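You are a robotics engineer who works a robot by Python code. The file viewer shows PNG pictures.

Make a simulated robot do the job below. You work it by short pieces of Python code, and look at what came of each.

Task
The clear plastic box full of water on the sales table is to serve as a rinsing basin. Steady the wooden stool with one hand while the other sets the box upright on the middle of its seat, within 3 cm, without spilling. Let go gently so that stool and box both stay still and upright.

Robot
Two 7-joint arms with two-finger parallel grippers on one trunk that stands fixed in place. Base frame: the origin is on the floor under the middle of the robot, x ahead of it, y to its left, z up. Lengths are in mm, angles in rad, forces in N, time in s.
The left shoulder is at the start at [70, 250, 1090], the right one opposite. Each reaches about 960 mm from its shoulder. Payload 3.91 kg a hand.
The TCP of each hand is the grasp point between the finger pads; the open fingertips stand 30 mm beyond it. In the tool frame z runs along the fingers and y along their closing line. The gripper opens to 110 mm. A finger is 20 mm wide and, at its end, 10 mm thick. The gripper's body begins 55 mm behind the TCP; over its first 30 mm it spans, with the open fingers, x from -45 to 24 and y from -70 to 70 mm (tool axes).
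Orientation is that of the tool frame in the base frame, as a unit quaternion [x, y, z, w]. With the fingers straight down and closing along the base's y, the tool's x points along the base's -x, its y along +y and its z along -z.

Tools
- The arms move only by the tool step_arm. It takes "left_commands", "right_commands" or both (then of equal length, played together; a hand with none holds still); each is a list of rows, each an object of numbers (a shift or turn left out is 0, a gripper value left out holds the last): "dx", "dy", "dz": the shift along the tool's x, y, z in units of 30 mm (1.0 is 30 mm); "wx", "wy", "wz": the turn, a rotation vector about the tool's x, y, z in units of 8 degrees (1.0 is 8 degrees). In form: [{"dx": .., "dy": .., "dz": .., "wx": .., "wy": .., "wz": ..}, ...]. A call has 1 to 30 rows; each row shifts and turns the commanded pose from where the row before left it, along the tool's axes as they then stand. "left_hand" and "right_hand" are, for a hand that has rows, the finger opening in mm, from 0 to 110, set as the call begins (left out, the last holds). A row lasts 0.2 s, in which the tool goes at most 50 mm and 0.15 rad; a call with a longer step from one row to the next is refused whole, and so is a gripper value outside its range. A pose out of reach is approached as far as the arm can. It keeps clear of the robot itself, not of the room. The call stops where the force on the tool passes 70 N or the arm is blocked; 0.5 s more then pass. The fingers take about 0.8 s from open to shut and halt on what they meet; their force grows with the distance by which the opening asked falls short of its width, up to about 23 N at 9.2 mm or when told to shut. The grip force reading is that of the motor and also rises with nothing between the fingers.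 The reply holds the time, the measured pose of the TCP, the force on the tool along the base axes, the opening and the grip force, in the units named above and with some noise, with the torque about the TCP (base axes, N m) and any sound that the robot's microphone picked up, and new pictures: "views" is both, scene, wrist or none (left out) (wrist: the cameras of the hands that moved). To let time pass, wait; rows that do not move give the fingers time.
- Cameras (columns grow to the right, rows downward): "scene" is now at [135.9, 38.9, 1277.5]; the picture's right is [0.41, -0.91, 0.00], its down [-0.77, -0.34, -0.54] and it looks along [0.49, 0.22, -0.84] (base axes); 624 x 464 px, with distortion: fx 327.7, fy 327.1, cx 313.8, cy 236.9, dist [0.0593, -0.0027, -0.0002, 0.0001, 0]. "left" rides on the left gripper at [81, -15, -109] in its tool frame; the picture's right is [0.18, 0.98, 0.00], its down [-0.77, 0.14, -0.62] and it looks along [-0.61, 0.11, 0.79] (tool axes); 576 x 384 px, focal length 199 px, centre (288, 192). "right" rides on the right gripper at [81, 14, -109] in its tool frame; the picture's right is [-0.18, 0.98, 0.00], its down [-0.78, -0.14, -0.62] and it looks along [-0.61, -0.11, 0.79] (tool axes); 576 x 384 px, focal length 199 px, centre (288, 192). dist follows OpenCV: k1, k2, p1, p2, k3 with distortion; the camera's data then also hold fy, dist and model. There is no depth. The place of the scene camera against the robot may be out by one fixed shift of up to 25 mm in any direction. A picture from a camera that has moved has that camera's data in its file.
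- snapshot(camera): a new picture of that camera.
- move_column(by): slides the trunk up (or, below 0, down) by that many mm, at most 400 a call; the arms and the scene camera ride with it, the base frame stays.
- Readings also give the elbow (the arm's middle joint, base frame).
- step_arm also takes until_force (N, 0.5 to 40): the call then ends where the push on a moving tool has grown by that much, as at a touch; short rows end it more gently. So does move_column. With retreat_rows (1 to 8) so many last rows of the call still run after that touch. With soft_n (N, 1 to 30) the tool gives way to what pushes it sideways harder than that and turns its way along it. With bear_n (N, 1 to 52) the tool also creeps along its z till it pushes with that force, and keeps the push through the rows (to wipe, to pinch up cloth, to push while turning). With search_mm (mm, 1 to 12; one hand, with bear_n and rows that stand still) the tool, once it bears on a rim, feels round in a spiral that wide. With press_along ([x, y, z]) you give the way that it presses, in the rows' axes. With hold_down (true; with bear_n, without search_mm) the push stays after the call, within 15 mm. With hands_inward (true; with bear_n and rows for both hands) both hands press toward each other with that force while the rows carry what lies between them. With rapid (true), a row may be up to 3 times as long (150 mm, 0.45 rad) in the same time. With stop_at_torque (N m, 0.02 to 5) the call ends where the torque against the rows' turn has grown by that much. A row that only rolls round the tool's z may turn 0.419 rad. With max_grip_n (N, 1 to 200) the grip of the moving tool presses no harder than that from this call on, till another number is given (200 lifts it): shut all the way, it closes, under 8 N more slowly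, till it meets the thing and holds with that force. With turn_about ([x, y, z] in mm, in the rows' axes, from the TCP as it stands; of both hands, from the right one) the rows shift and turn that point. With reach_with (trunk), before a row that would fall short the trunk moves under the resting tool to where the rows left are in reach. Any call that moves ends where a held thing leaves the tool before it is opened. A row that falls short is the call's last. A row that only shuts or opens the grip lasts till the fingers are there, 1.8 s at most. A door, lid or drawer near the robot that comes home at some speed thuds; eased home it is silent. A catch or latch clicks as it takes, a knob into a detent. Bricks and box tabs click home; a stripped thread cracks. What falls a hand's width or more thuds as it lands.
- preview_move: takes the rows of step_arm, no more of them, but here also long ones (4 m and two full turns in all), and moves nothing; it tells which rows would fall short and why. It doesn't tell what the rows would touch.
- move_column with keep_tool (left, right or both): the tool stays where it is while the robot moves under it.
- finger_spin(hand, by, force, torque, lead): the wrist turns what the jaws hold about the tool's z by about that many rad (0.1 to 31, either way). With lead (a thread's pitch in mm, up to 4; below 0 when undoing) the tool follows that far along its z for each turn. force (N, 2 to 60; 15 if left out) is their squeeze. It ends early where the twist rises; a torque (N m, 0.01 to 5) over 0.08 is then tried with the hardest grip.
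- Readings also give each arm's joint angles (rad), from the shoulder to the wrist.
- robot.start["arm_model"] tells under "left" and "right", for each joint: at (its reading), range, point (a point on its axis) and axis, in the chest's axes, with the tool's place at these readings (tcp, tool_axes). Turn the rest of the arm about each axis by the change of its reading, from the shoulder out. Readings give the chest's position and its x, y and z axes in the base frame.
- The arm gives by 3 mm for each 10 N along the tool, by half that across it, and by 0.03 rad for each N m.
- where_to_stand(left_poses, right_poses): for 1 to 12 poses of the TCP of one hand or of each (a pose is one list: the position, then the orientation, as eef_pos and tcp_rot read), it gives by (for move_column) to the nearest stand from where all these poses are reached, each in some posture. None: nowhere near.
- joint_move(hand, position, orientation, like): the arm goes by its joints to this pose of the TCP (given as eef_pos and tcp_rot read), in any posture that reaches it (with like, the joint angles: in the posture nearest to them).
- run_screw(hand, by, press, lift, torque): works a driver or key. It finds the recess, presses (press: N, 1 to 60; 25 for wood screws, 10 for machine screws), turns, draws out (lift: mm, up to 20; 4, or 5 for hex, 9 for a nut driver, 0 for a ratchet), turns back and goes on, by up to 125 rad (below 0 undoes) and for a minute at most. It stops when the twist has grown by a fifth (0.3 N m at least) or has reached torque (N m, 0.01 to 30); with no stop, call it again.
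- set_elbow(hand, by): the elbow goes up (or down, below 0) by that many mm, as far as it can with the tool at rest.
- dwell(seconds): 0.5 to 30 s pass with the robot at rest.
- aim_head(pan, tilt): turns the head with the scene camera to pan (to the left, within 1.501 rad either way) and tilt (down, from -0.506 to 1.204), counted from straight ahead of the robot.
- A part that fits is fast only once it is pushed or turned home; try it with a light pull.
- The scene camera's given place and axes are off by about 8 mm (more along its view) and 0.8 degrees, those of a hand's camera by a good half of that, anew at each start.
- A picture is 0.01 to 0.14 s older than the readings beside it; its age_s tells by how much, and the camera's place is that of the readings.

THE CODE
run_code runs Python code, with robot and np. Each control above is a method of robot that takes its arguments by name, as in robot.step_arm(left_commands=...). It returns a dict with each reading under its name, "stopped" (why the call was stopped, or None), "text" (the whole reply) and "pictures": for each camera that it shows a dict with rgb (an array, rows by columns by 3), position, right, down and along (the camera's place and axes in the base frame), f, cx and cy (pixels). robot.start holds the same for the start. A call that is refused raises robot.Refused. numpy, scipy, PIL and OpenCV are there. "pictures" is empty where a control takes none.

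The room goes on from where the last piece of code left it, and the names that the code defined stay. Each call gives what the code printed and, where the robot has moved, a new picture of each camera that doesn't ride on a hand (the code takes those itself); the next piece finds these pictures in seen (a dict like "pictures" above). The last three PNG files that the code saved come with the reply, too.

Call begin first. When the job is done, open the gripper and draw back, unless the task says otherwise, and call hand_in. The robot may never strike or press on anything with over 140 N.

Request:
begin()

```text
The code runs in /workdir/runs/start0.
time: 0.0
left_eef_pos: [413.6, 483.5, 986.5]
left_tcp_rot: [-0.001, 1.0, 0.0, -0.001]
left_wrist_force: [0.3, 0.4, 0.3]
left_moment: [0.0, 0.02, 0.0]
left_opening: 110.0
left_grip_force: 0.0
left_joint angles: [0.082, 1.588, 0.164, 2.093, 1.707, -1.773, 0.538]
left_elbow: [87.3, 649.7, 1103.3]
right_eef_pos: [647.5, 10.5, 1060.1]
right_tcp_rot: [0.0, 1.0, -0.001, -0.001]
right_wrist_force: [-0.6, -0.1, -0.4]
right_moment: [0.01, 0.0, 0.01]
right_opening: 110.2
right_grip_force: 0.0
right_joint angles: [1.71, 0.168, -1.344, 1.239, -1.522, 1.848, -2.047]
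right_elbow: [463.1, -297.1, 1149.4]
trunk travel left (down, up): [-525.0, 415.0]
chest position: [4.0, 1.4, 1089.1]
chest axes: [[1.0, 0.0004, -0.0035], [-0.0004, 1.0, -0.0018], [0.0035, 0.0018, 1.0]]
head pan, tilt: [0.422, 0.995]
at 0 s; pictures: scene
```

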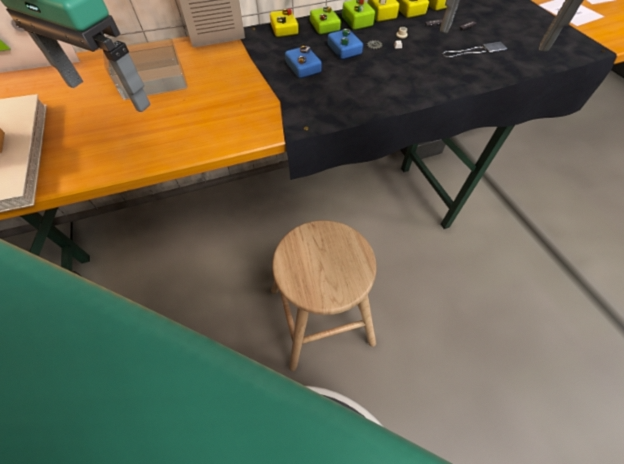

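```python
import numpy as np, cv2
from PIL import Image
print(robot.start.keys())
print(robot.start['arm_model'])
def save(p,name,scale=2):
    im=Image.fromarray(p['rgb'])
    im=im.resize((im.width*scale,im.height*scale),Image.LANCZOS)
    im.save(name)
P={}
for c in ['scene','left','right']:
    r=robot.snapshot(camera=c)
    p=r['pictures'][c]
    P[c]=p
    print(c,{k:v for k,v in p.items() if k!='rgb'})
    save(p,c+'.png')
```

```text
dict_keys(['stopped', 'text', 'time', 'left_eef_pos', 'left_tcp_rot', 'left_wrist_force', 'left_moment', 'left_opening', 'left_grip_force', 'left_joint angles', 'left_elbow', 'right_eef_pos', 'right_tcp_rot', 'right_wrist_force', 'right_moment', 'right_opening', 'right_grip_force', 'right_joint angles', 'right_elbow', 'trunk travel left (down, up)', 'chest position', 'chest axes', 'head pan, tilt', 'pictures', 'arm_model'])
{'left': {'at': [0.08238, 1.58755, 0.16354, 2.09317, 1.70763, -1.77325, 0.53721], 'range': [[-1.15192, 2.96706], [-0.40143, 2.56563], [-2.56563, 2.56563], [0.03491, 2.51327], [-2.86234, 2.86234], [-2.00713, 2.00713], [-3.00197, 3.00197]], 'point': [[66.2, 172.4, 0.9], [66.2, 248.0, 1.0], [66.0, 368.0, 3.2], [85.0, 647.9, 13.4], [194.2, 605.8, 40.4], [405.7, 479.6, 91.9], [406.0, 479.7, 36.9]], 'axis': [[0.0, -1.0, -0.0018], [0.9963, -0.0002, 0.0857], [0.0014, -0.9998, -0.0185], [0.2468, 0.0183, -0.9689], [-0.8405, 0.5016, -0.2047], [-0.5114, -0.8593, -0.0058], [-0.0061, -0.0031, 1.0]], 'slides': [False, False, False, False, False, False, False], 'tcp': [406.8, 480.2, -98.1], 'tool_axes': [[-1.0, -0.0004, -0.0061], [-0.0004, 1.0, 0.0031], [0.0061, 0.0031, -1.0]]}, 'right': {'at': [1.70972, 0.16755, -1.34408, 1.23918, -1.5214, 1.84865, -2.04779], 'range': [[-1.15192, 2.96706], [-0.40143, 2.56563], [-2.56563, 2.56563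], [0.03491, 2.51327], [-2.86234, 2.86234], [-2.00713, 2.00713], [-3.00197, 3.00197]], 'point': [[66.2, -176.4, 0.2], [66.2, -252.0, 0.1], [183.3, -272.1, 16.9], [459.2, -299.6, 60.9], [528.9, -208.0, 95.0], [639.5, 6.8, 165.3], [639.8, 6.9, 110.3]], 'axis': [[0.0, -1.0, -0.0018], [0.142, 0.0018, -0.9899], [0.976, -0.1671, 0.1397], [-0.1755, -0.2233, 0.9588], [0.4397, 0.8536, 0.2793], [-0.8884, 0.459, -0.0041], [0.006, 0.0027, -1.0]], 'slides': [False, False, False, False, False, False, False], 'tcp': [640.6, 7.3, -24.7], 'tool_axes': [[-1.0, -0.0002, -0.0061], [-0.0002, 1.0, 0.0027], [0.006, 0.0027, -1.0]]}}
scene {'position': array([ 135.9,   38.9, 1277.5]), 'right': array([ 4.095e-01, -9.123e-01,  2.000e-04]), 'down': array([-0.7673, -0.3446, -0.5408]), 'along': array([ 0.4935,  0.2213, -0.8412]), 'f': 327.7, 'cx': 313.8, 'cy': 236.9, 'fy': 327.1, 'dist': array([ 0.0593, -0.0027, -0.0002,  0.0001,  0.    ]), 'model': 'radial', 'age_s': 0.099}
left {'position': array([ 333.9,  469.3, 1095.5]), 'right': array([-1.782e-01,  9.841e-01,  2.000e-04]), 'down': array([0.7758, 0.1403, 0.6151]), 'along': array([ 0.6052,  0.1097, -0.7884]), 'f': 198.8, 'cx': 288.0, 'cy': 192.0, 'age_s': 0.086}
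right {'position': array([ 567.6,   27.6, 1169.6]), 'right': array([ 1.764e-01,  9.843e-01, -8.000e-04]), 'down': array([ 0.7765, -0.1387,  0.6147]), 'along': array([ 0.605 , -0.1091, -0.7887]), 'f': 198.8, 'cx': 288.0, 'cy': 192.0, 'age_s': 0.098}
at 0 s; pictures: scene.png, left.png, right.png
```

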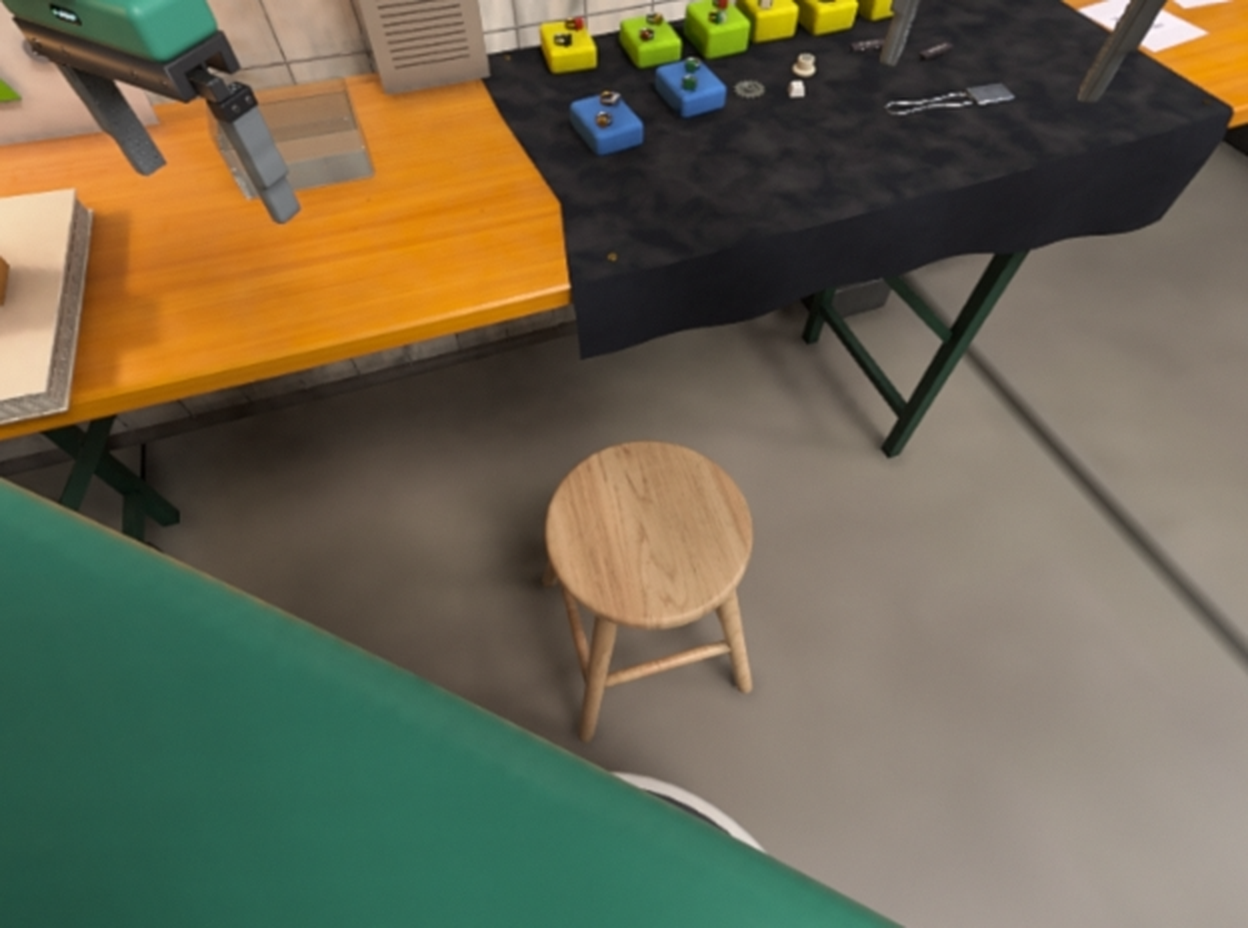

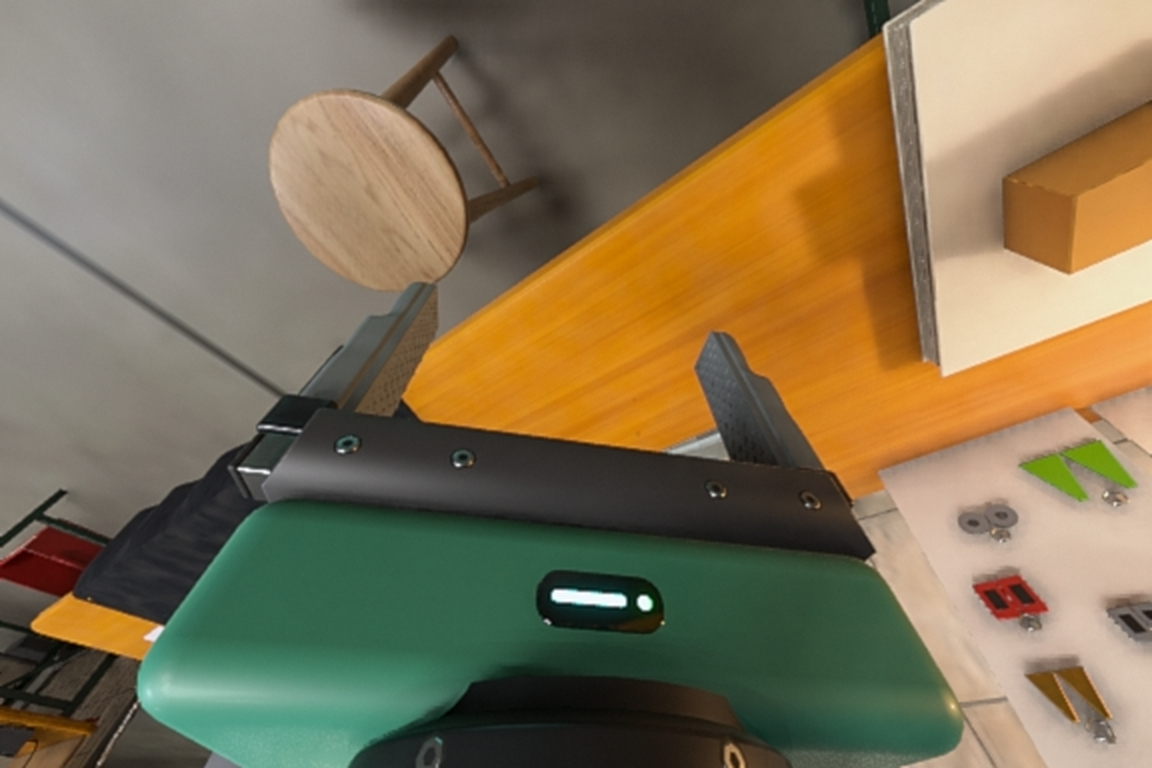

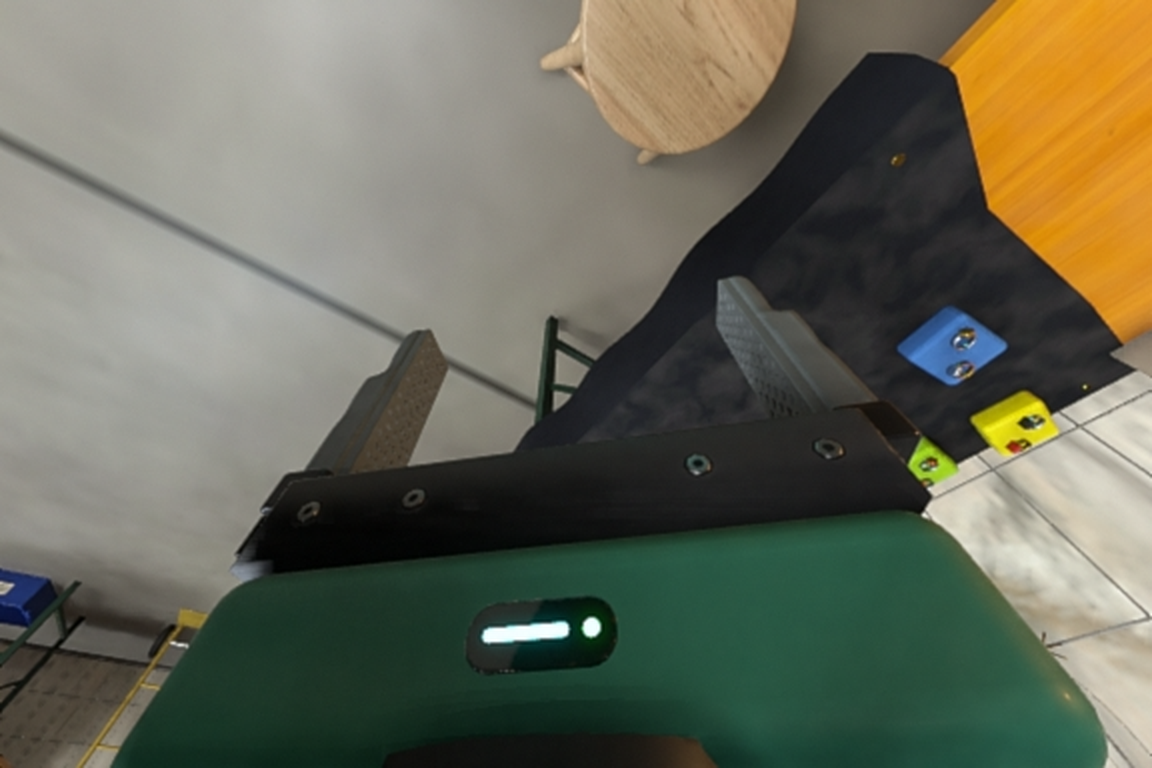

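```python
from scipy.spatial.transform import Rotation as R
def ray(p,u,v):
    f=p['f']; fy=p.get('fy',f)
    if 'dist' in p and p['dist'] is not None:
        K=np.array([[f,0,p['cx']],[0,fy,p['cy']],[0,0,1]])
        x,y=cv2.undistortPoints(np.array([[[u,v]]],float),K,np.array(p['dist'],float))[0,0]
    else:
        x=(u-p['cx'])/f; y=(v-p['cy'])/fy
    d=x*np.array(p['right'])+y*np.array(p['down'])+np.array(p['along'])
    return np.array(p['position'],float),d/np.linalg.norm(d)
def onz(p,u,v,z):
    o,d=ray(p,u,v); return o+d*(z-o[2])/d[2]
def proj(p,X):
    X=np.atleast_2d(X)-np.array(p['position'])
    x=X@p['right']/(X@p['along']); y=X@p['down']/(X@p['along'])
    if 'dist' in p and p['dist'] is not None:
        k1,k2,p1,p2,k3=p['dist']; r2=x*x+y*y; s=1+k1*r2+k2*r2**2+k3*r2**3
        x,y=x*s+2*p1*x*y+p2*(r2+2*x*x), y*s+p1*(r2+2*y*y)+2*p2*x*y
    return np.c_[x*p['f']+p['cx'],y*p.get('fy',p['f'])+p['cy']]
def tri(obs):
    A=np.zeros((3,3));b=np.zeros(3)
    for p,u,v in obs:
        o,d=ray(p,u,v); M=np.eye(3)-np.outer(d,d); A+=M;b+=M@o
    X=np.linalg.solve(A,b)
    return X,[np.round(proj(p,X)[0]-[u,v],1) for p,u,v in obs]
def crop(p,name,box,scale=6,grid=10):
    from PIL import ImageDraw
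    x0,y0,x1,y1=box
    im=Image.fromarray(p['rgb']).crop(box).resize(((x1-x0)*scale,(y1-y0)*scale),Image.BICUBIC)
    d=ImageDraw.Draw(im)
    if grid:
        for x in range((x0//grid+1)*grid,x1,grid):
            X=(x-x0+0.5)*scale; d.line([(X,0),(X,8)],fill='red'); d.text((X+2,8),str(x),fill='red')
        for y in range((y0//grid+1)*grid,y1,grid):
            Y=(y-y0+0.5)*scale; d.line([(0,Y),(8,Y)],fill='red'); d.text((10,Y-5),str(y),fill='red')
    im.save(name)
print(onz(P['scene'],325,266,450))
print(onz(P['scene'],160,85,750))
r=robot.aim_head(pan=0.9,tilt=0.65)
P['s2']=r['pictures']['scene']
print(r['text'])
save(P['s2'],'s2.png')
```

```text
[544.64301764 187.31398327 450.        ]
[714.29531685 742.86507516 750.        ]
time: 1.3
left_eef_pos: [413.8, 483.2, 986.4]
left_tcp_rot: [-0.001, 1.0, -0.001, -0.001]
left_wrist_force: [0.0, -0.5, 0.0]
left_moment: [0.02, -0.04, 0.0]
left_opening: 110.0
left_grip_force: 0.1
left_joint angles: [0.082, 1.59, 0.162, 2.093, 1.71, -1.772, 0.538]
left_elbow: [87.3, 649.7, 1103.3]
right_eef_pos: [647.6, 10.4, 1060.1]
right_tcp_rot: [0.0, 1.0, -0.001, -0.001]
right_wrist_force: [0.0, 0.1, -0.4]
right_moment: [0.0, 0.03, -0.03]
right_opening: 110.2
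right_grip_force: 0.0
right_joint angles: [1.71, 0.166, -1.344, 1.237, -1.52, 1.85, -2.049]
right_elbow: [463.1, -297.1, 1149.4]
trunk travel left (down, up): [-525.0, 415.0]
chest position: [4.0, 1.4, 1089.1]
chest axes: [[1.0, 0.0, -0.0035], [0.0, 1.0, -0.0019], [0.0035, 0.0019, 1.0]]
head pan, tilt: [0.901, 0.651]
at 1 s; pictures: scene, s2.png
```

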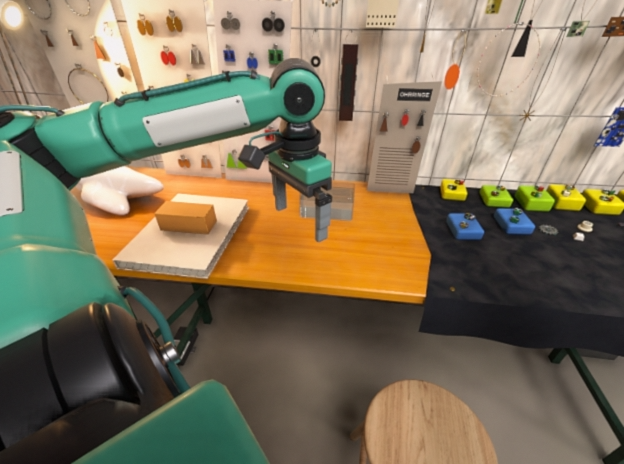

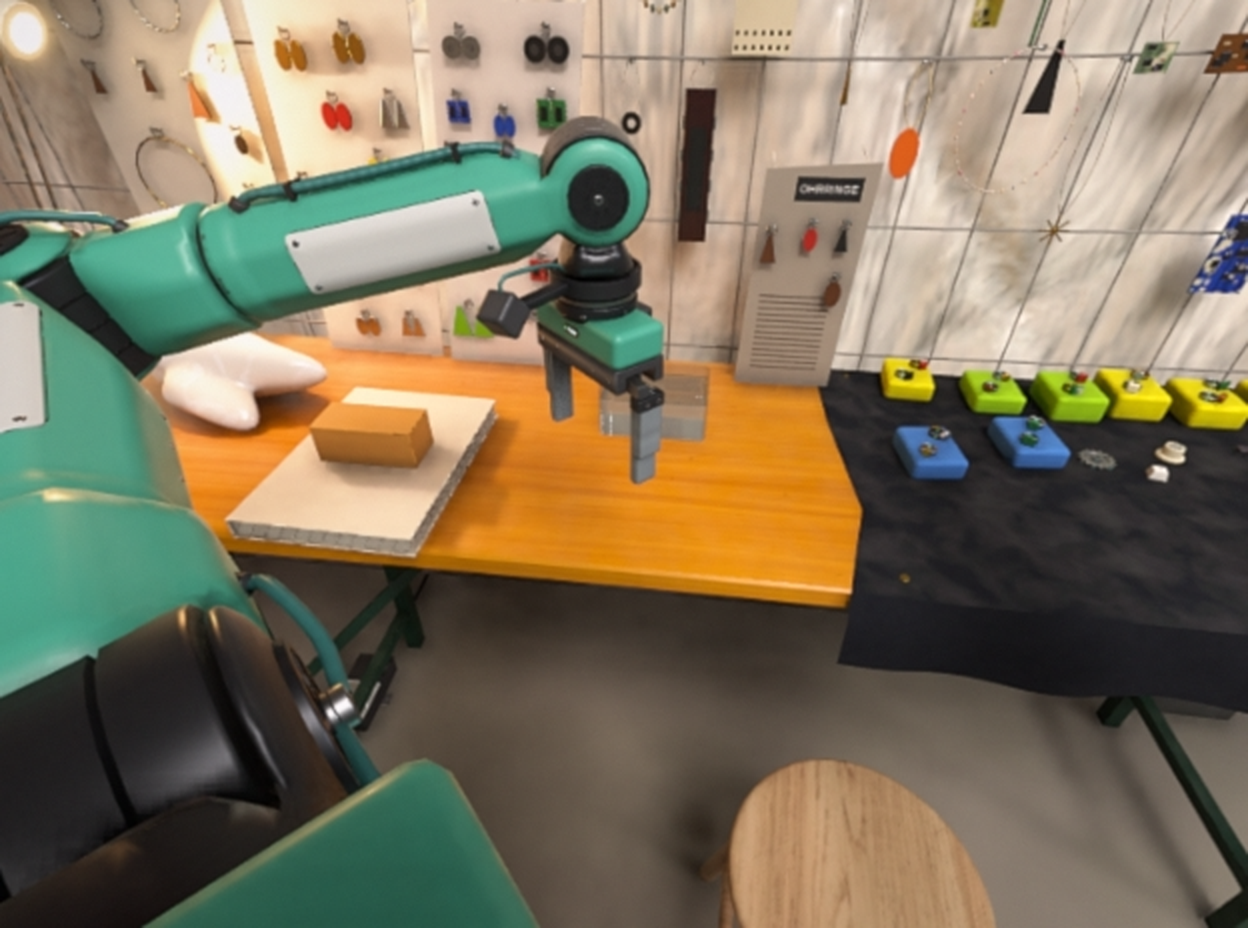

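```python
print(tri([(P['scene'],306,128.5),(P['s2'],452.3,288.5),(P['right'],448.5,79.5)]))
print(tri([(P['scene'],37.5,95),(P['s2'],247,199.5),(P['left'],471,187.5)]))
print(tri([(P['scene'],281,103),(P['s2'],431,255),(P['right'],493.5,104)]))
print(tri([(P['s2'],214,204.5),(P['left'],538,97)]))
crop(P['scene'],'a.png',(90,20,210,120),8)
crop(P['s2'],'b.png',(280,160,380,240),10)
```

```text
(array([674.98566226, 297.1422773 , 784.71627396]), [array([1.1, 3. ]), array([1.7, 0.9]), array([6.3, 0.8])])
(array([442.739424  , 746.14120972, 882.886216  ]), [array([-2.4, -0.4]), array([4.1, 1.7]), array([ 7.6, -1.2])])
(array([733.87207309, 392.42229152, 783.19302498]), [array([0.2, 2.7]), array([1.7, 1.3]), array([5.9, 1.5])])
(array([329.32897478, 663.03322704, 947.04616534]), [array([5.2, 4.2]), array([30.8, -4.3])])
at 1 s; pictures: a.png, b.png
```

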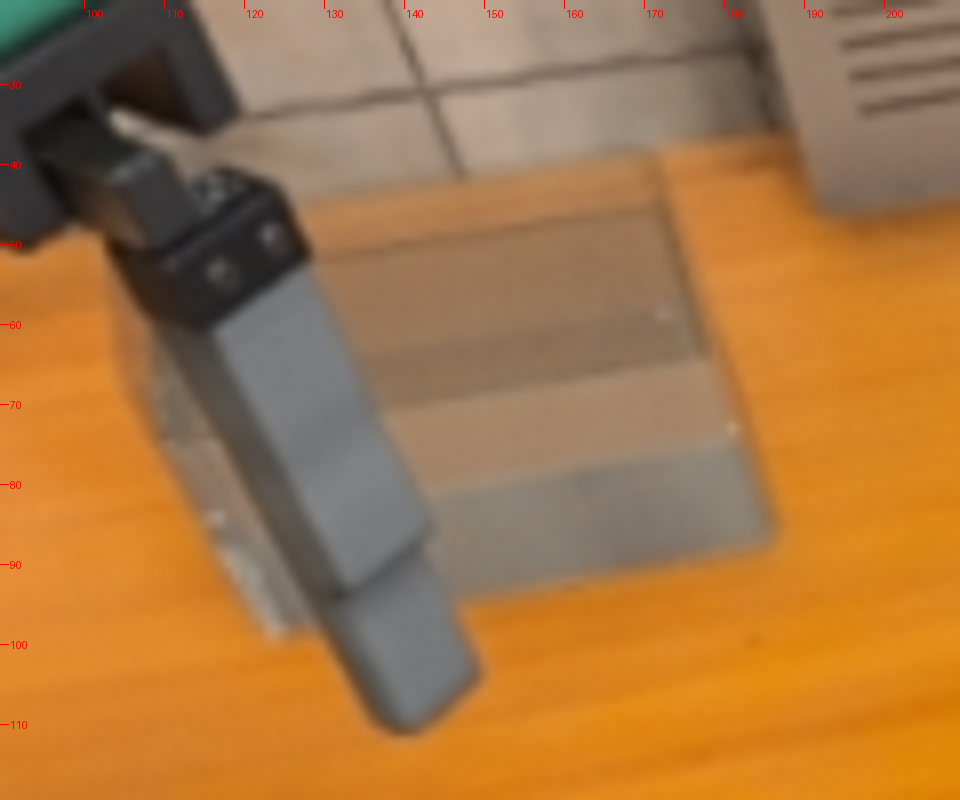

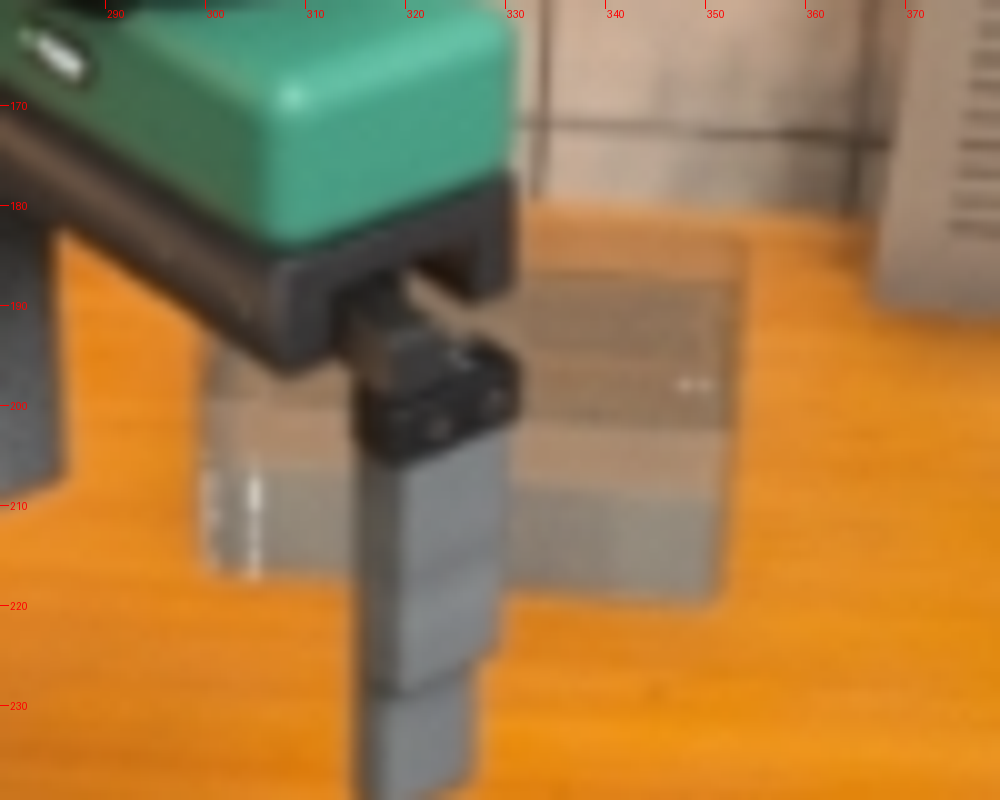

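```python
for z in (760,780,800):
    print(z,onz(P['s2'],299.5,216.5,z),onz(P['s2'],351,219.5,z),onz(P['scene'],124,99,z),onz(P['scene'],186,87,z))
    print(' edge',onz(P['s2'],230,277,z),onz(P['s2'],420,296,z),' back',onz(P['s2'],340,180,z))
def state():
    r=robot.snapshot(camera='scene'); return r
r=state(); print(r.keys()); print(r['text'])
```

```text
760 [602.98163706 764.88262026 760.        ] [713.37119698 656.36645408 760.        ] [618.08883537 770.94295736 760.        ] [725.25338293 665.62887985 760.        ]
 edge [319.66585234 659.57776776 760.        ] [624.09730772 341.03655898 760.        ]  back [855.32472255 862.79163498 760.        ]
780 [585.73456158 740.56860145 780.        ] [692.13173235 635.97707056 780.        ] [599.45351806 742.65144209 780.        ] [702.4764406  641.40747387 780.        ]
 edge [312.66527902 639.0722427  780.        ] [606.08655518 332.05151164 780.        ]  back [828.95131486 834.93660298 780.        ]
800 [568.48748609 716.25458263 800.        ] [670.89226773 615.58768705 800.        ] [580.81820076 714.35992683 800.        ] [679.69949826 617.18606788 800.        ]
 edge [305.6647057  618.56671765 800.        ] [588.07580264 323.0664643  800.        ]  back [802.57790717 807.08157097 800.        ]
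dict_keys(['stopped', 'text', 'taken', 'pictures'])
taken
at 1 s; pictures: none, as the robot has not moved
```

```python
from scipy.spatial.transform import Slerp
S={}
def upd(r):
    for k,v in r.items():
        if k not in('pictures','text'): S[k]=v
    return r
upd(robot.dwell(seconds=0.5))
def pose(h): return np.array(S[h+'_eef_pos'],float),R.from_quat(S[h+'_tcp_rot'])
def mkrows(p0,R0,way):
    rows=[];p=p0;Rr=R0
    for q,Q in way:
        d=Rr.inv().apply(q-p)/30; w=(Rr.inv()*Q).as_rotvec()/np.radians(8)
        rows.append(dict(dx=float(d[0]),dy=float(d[1]),dz=float(d[2]),wx=float(w[0]),wy=float(w[1]),wz=float(w[2])))
        p=q;Rr=Q
    return rows
def line(p0,R0,p1,R1,step=25,astep=0.08,smooth=True,n=None):
    p1=np.array(p1,float)
    w=(R0.inv()*R1).as_rotvec()
    if n is None:
        n=max(np.linalg.norm(p1-p0)/step,np.linalg.norm(w)/astep,1)
        n=int(np.ceil(n*(1.57 if smooth else 1)))
    t=np.arange(1,n+1)/n
    if smooth: t=(1-np.cos(np.pi*t))/2
    return [(p0+(p1-p0)*s,R0*R.from_rotvec(w*s)) for s in t]
def brief(h):
    print(h,'pos',S[h+'_eef_pos'],'rot',S[h+'_tcp_rot'],'F',S[h+'_wrist_force'],'M',S[h+'_moment'],'open',S[h+'_opening'],'gf',S[h+'_grip_force'],'q',S[h+'_joint angles'],'elbow',S[h+'_elbow'],'t',S['time'],'stopped',S.get('stopped'))
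def move(h,p1,R1=None,step=25,astep=0.08,smooth=True,n=None,opening=None,quiet=False,**kw):
    p0,R0=pose(h)
    if R1 is None:R1=R0
    rows=mkrows(p0,R0,line(p0,R0,p1,R1,step,astep,smooth,n))
    for i in range(0,len(rows),30):
        a={h+'_commands':rows[i:i+30]}
        if opening is not None:a[h+'_hand']=opening
        r=upd(robot.step_arm(**a,**kw))
        if r['stopped']: print('STOP',r['stopped']);break
    if not quiet: brief(h)
    return r
def prev(h,p1,R1=None,n=10,p0=None):
    p0,R0=pose(h)
    if R1 is None:R1=R0
    rows=mkrows(p0,R0,line(p0,R0,p1,R1,smooth=False,n=n))
    r=robot.preview_move(**{h+'_commands':rows}); print(r['text']); return r
def frame(z,x):
    z=np.array(z,float);z/=np.linalg.norm(z);x=np.array(x,float);x-=z*(x@z);x/=np.linalg.norm(x)
    return R.from_matrix(np.c_[x,np.cross(z,x),z])
def snap(c,name=None,scale=2):
    p=robot.snapshot(camera=c)['pictures'][c]
    if name: P[name]=p; save(p,name+'.png',scale)
    return p
nn=np.array([0.707,0.707,0]); tt=np.array([0.707,-0.707,0]); Z=np.array([0,0,1.])
a=np.radians(35)
Rv=frame(nn*np.sin(a)-Z*np.cos(a),-nn)
prev('left',[560,605,980],Rv)
```

```text
every row is in reach
at 2 s; pictures: scene
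```

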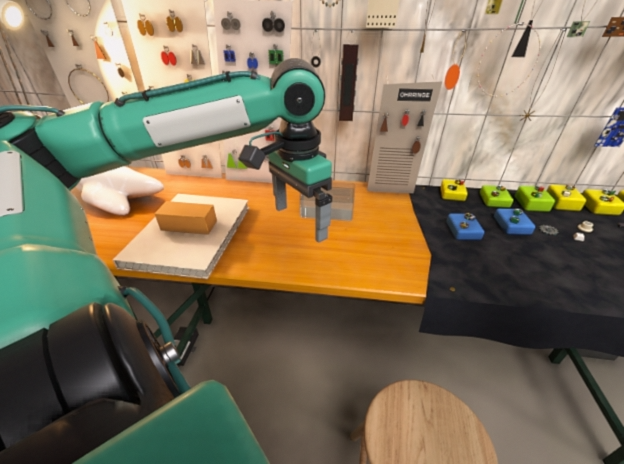

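```python
move('left',[560,605,980],Rv)
snap('left','l1'); snap('scene','s3')
```

```text
left pos [557.9, 605.0, 981.8] rot [-0.365, 0.881, 0.117, 0.277] F [0.3, 0.1, 0.5] M [-0.01, -0.01, 0.0] open 110.0 gf 0.0 q [-0.337, 1.861, 0.248, 1.855, 1.206, -1.183, 1.304] elbow [127.8, 631.9, 1196.3] t 6.9 stopped None
at 7 s; pictures: scene, l1.png, s3.png
```

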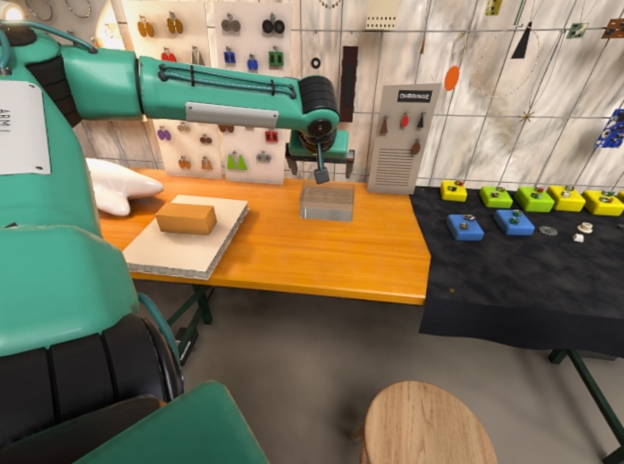

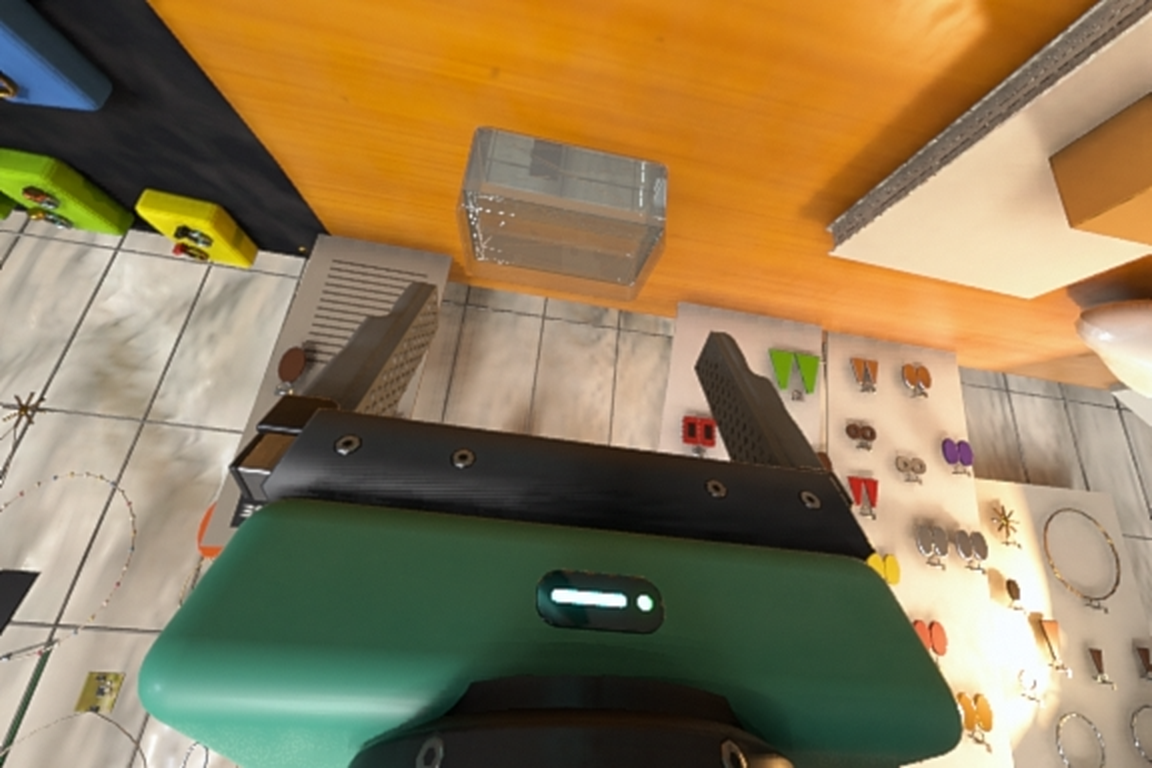

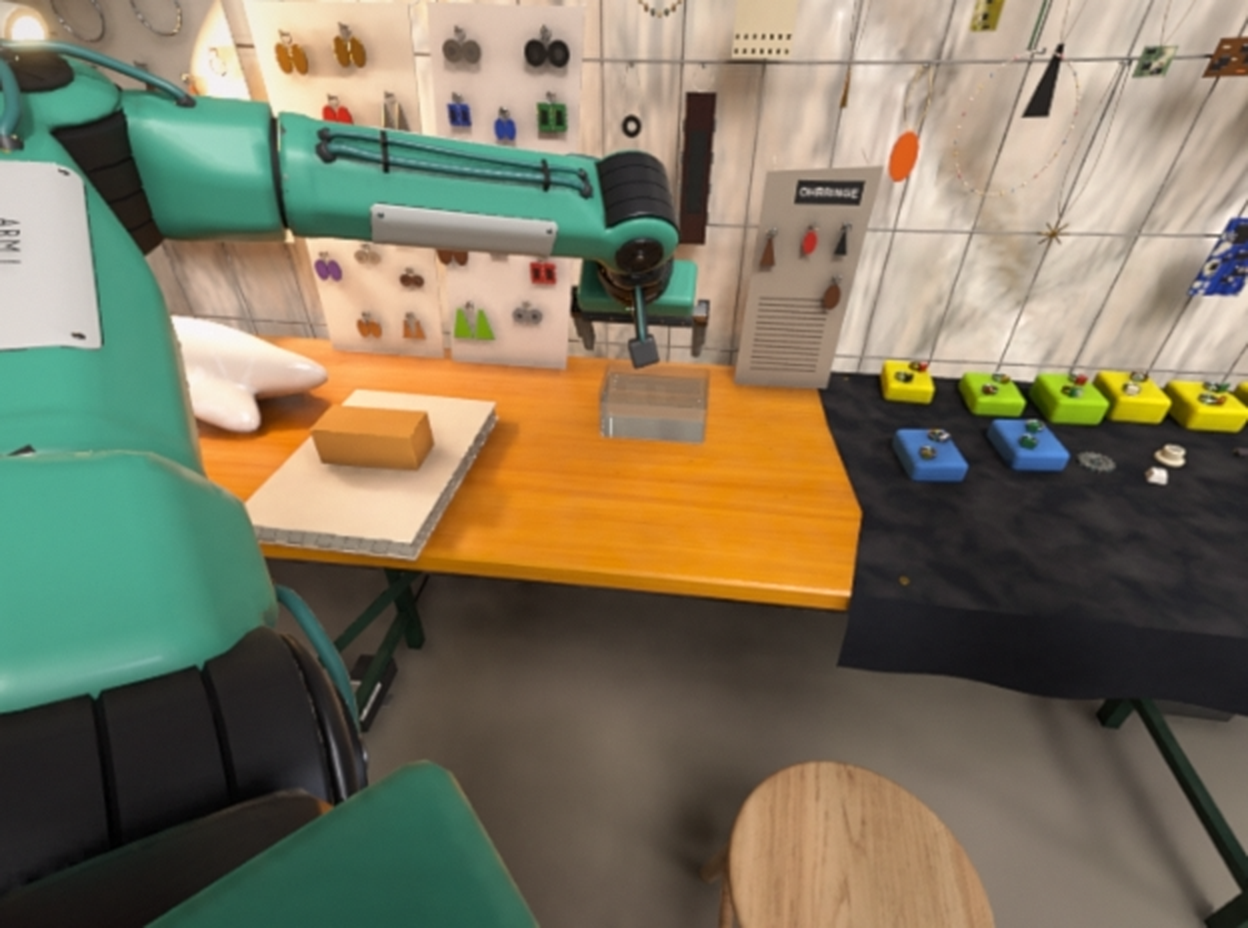

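```python
a=np.radians(15)
Rv2=frame(nn*np.sin(a)-Z*np.cos(a),-nn)
prev('left',[650,690,950],Rv2)
crop(P['l1'],'a.png',(215,50,350,165),8)
crop(P['s3'],'b.png',(285,170,370,235),12)
```

```text
every row is in reach
at 7 s; pictures: scene, a.png, b.png
```

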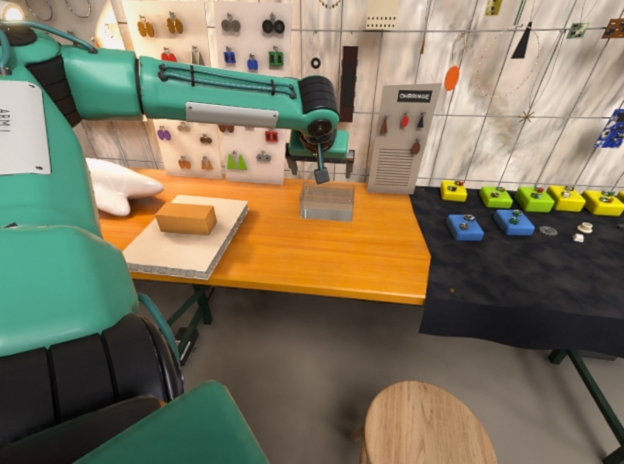

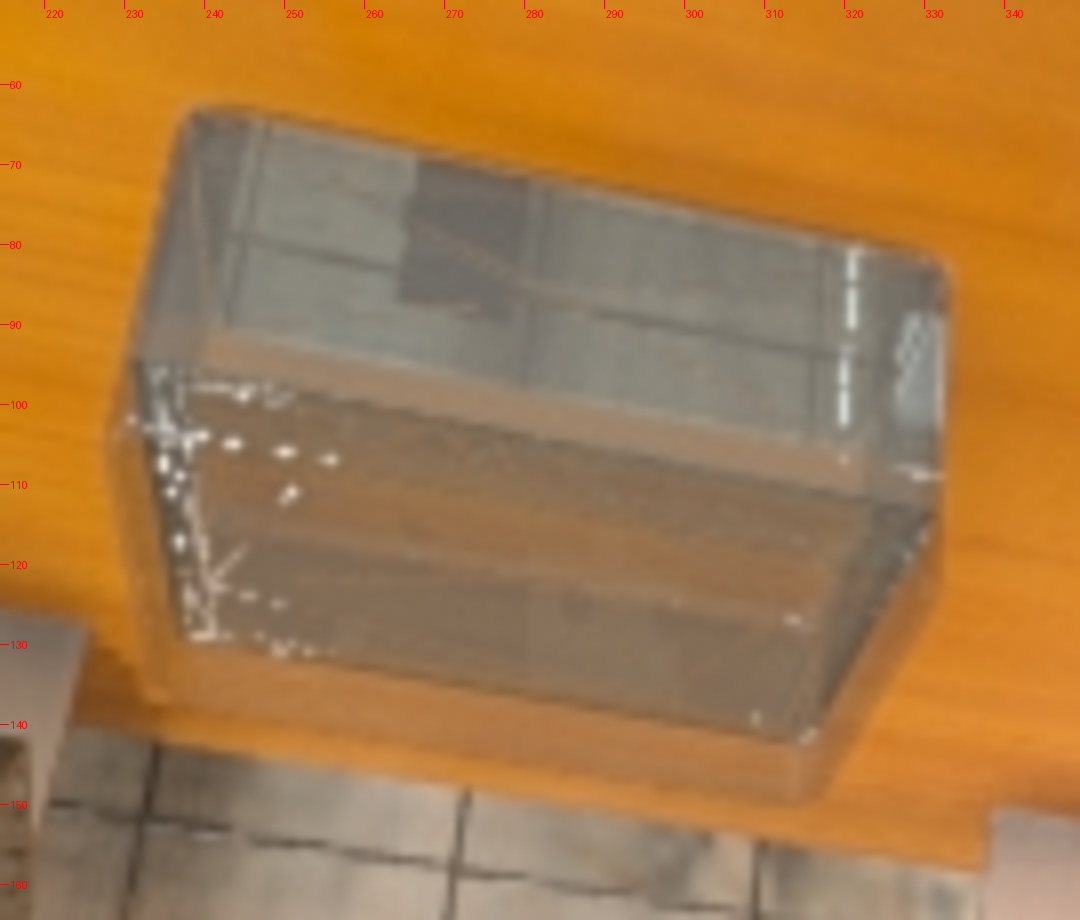

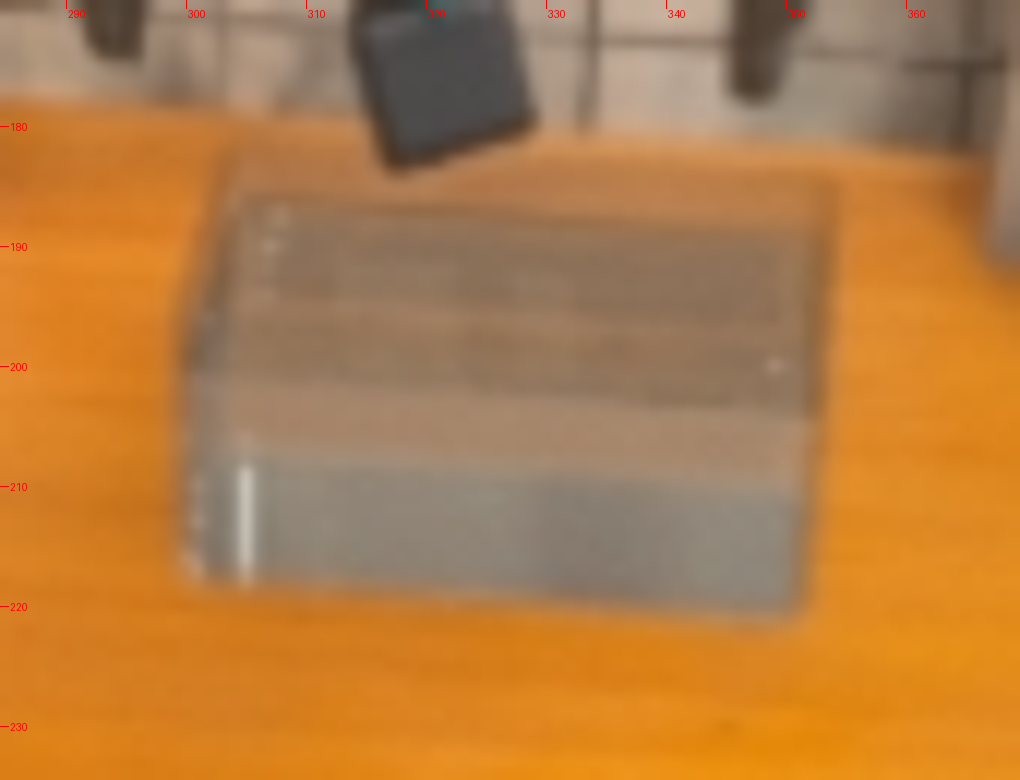

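```python
move('left',[650,690,950],Rv2)
snap('left','l2'); 
crop(P['l2'],'a.png',(190,60,390,220),5)
```

```text
left pos [649.5, 689.2, 950.3] rot [-0.38, 0.915, 0.046, 0.124] F [0.9, -0.4, -0.2] M [0.02, 0.0, 0.03] open 110.0 gf 0.1 q [-0.908, 2.126, 0.525, 1.115, 1.911, -1.117, 0.703] elbow [252.7, 581.1, 1213.1] t 9.2 stopped None
at 9 s; pictures: scene, l2.png, a.png
```

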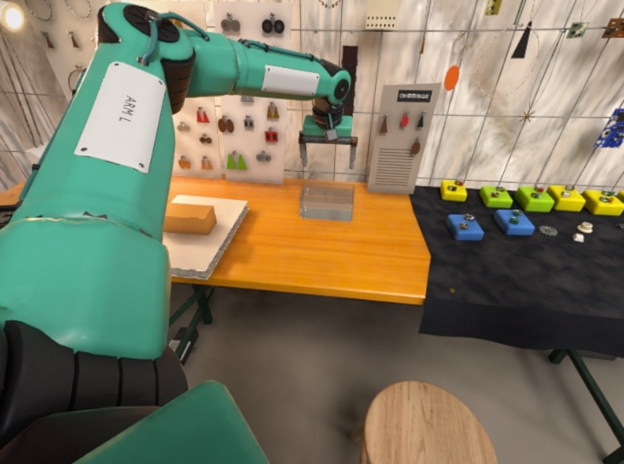

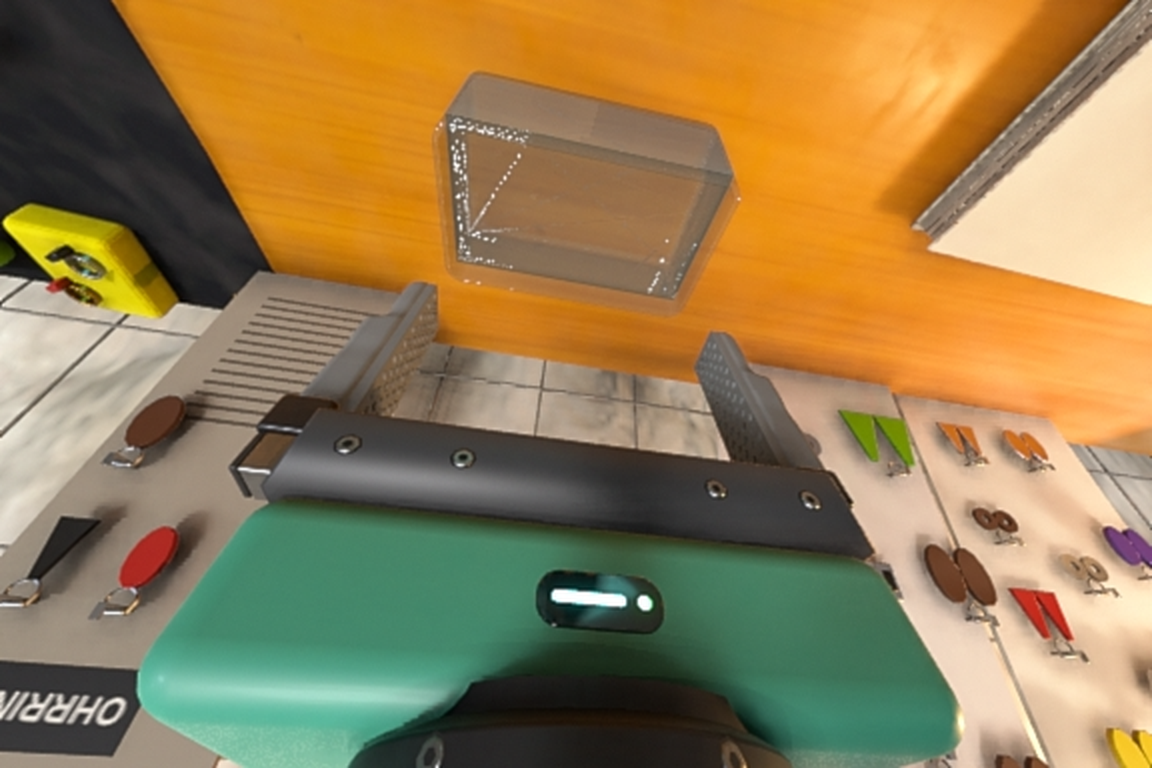

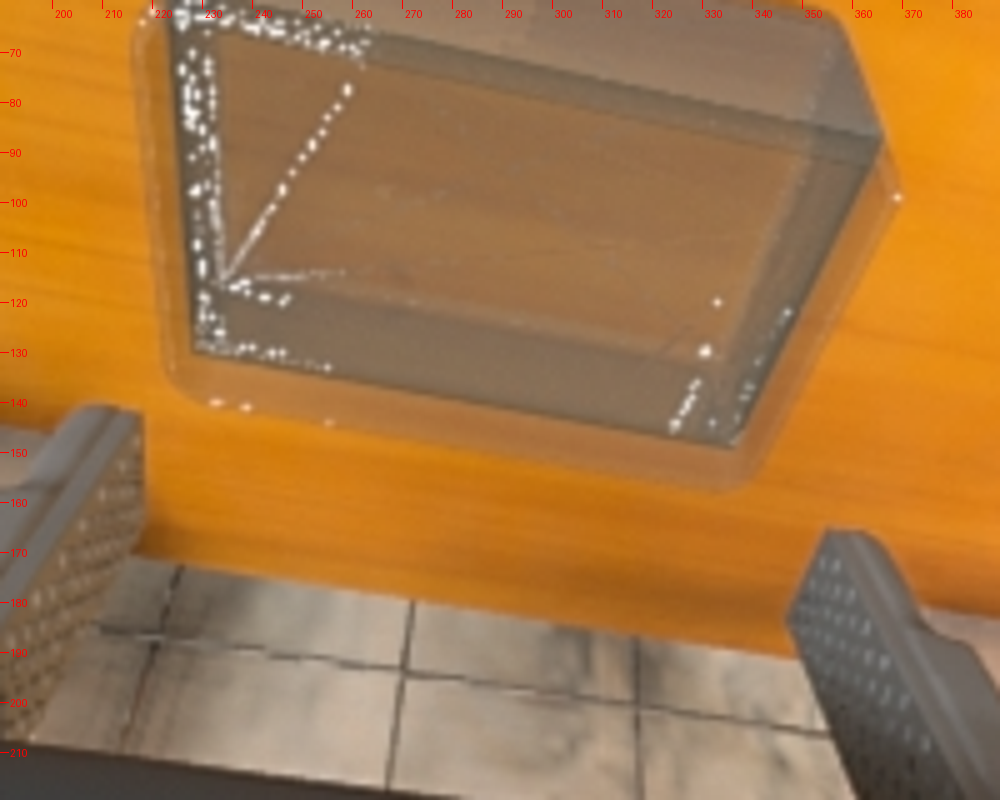

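```python
crop(P['l2'],'a.png',(205,25,385,170),6)
def show(obs,l=''):
    X,e=tri(obs); print(l,X.round(1),'n',round(X@nn,1),'t',round(X@tt,1),e); return X
show([(P['l1'],237.5,129.5),(P['l2'],228,130)],'water far R')
show([(P['l1'],316,142.5),(P['l2'],337,149)],'water far L')
show([(P['l1'],231,94),(P['l2'],223,58)],'water near R')
show([(P['l1'],331.5,113),(P['l2'],366,87)],'water near L')
show([(P['l1'],232.5,137.5),(P['l2'],222.5,139)],'rim far R')
show([(P['l1'],317,150.5),(P['l2'],339,159)],'rim far L')
show([(P['l1'],227.5,102),(P['l2'],215.5,63)],'rim near R')
show([(P['l1'],333,122),(P['l2'],371,95)],'rim near L')
show([(P['l1'],238,62),(P['l2'],236,34.5)],'base near R')
show([(P['l1'],333.5,82),(P['l2'],357,62)],'base near L')
show([(P['l1'],159.5,117),(P['l2'],130,135.5)],'ohr corner')
show([(P['l1'],173.5,49.5),(P['l2'],149.5,19)],'knot')
```

```text
water far R [743.2 678.9 827.3] n 1005.5 t 45.4 [array([-0., -0.]), array([0., 0.])]
water far L [642.5 778.6 827.6] n 1004.7 t -96.2 [array([0.1, 0.1]), array([-0.2, -0.1])]
water near R [687.7 622.2 824.5] n 926.1 t 46.3 [array([0.6, 0. ]), array([-0.9, -0.1])]
water near L [585.5 720.7 827.5] n 923.5 t -95.6 [array([-0., -0.]), array([0.1, 0. ])]
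rim far R [748.7 677.7 842.4] n 1008.4 t 50.2 [array([ 0.8, -0. ]), array([-1.2, -0.1])]
rim far L [643.6 785.2 840.2] n 1010.2 t -100.1 [array([-0., -0.]), array([0., 0.])]
rim near R [689.1 620.1 839. ] n 925.6 t 48.8 [array([ 0.2, -0. ]), array([-0.3, -0. ])]
rim near L [583.8 722.7 841.9] n 923.7 t -98.2 [array([-0.1, -0.1]), array([0.2, 0.1])]
base near R [683.8 619.7 771.4] n 921.6 t 45.3 [array([0.6, 0.1]), array([-0.9, -0.2])]
base near L [584.3 718.9 772.4] n 921.4 t -95.2 [array([-0.7, -0.3]), array([0.9, 0.3])]
ohr corner [945.1 614.4 765.9] n 1102.6 t 233.8 [array([ 0.5, -0.2]), array([-0.7,  0.1])]
knot [752.5 558.2 766.9] n 926.7 t 137.4 [array([ 0.1, -0. ]), array([-0.2, -0. ])]
at 9 s; pictures: a.png
```

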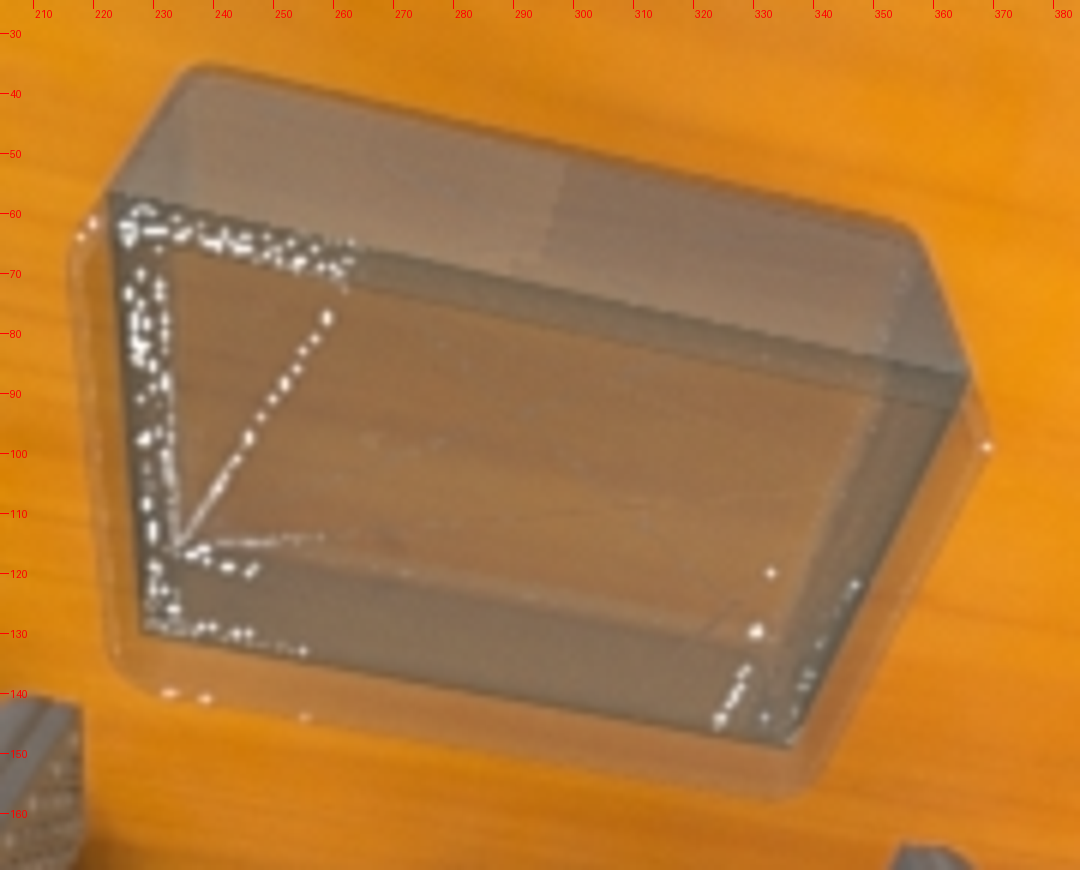

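```python
r=upd(robot.aim_head(pan=0.35,tilt=1.0)); P['s4']=r['pictures']['scene']
# right hand: view the stool from the robot's right side
d=np.array([0.55,0.835,0]); a=np.radians(25)
Rr1=frame(d*np.sin(a)-Z*np.cos(a),-d)
prev('right',[480,20,760],Rr1)
crop(P['s4'],'a.png',(220,190,400,400),5)
```

```text
every row is in reach
at 11 s; pictures: scene, a.png
```

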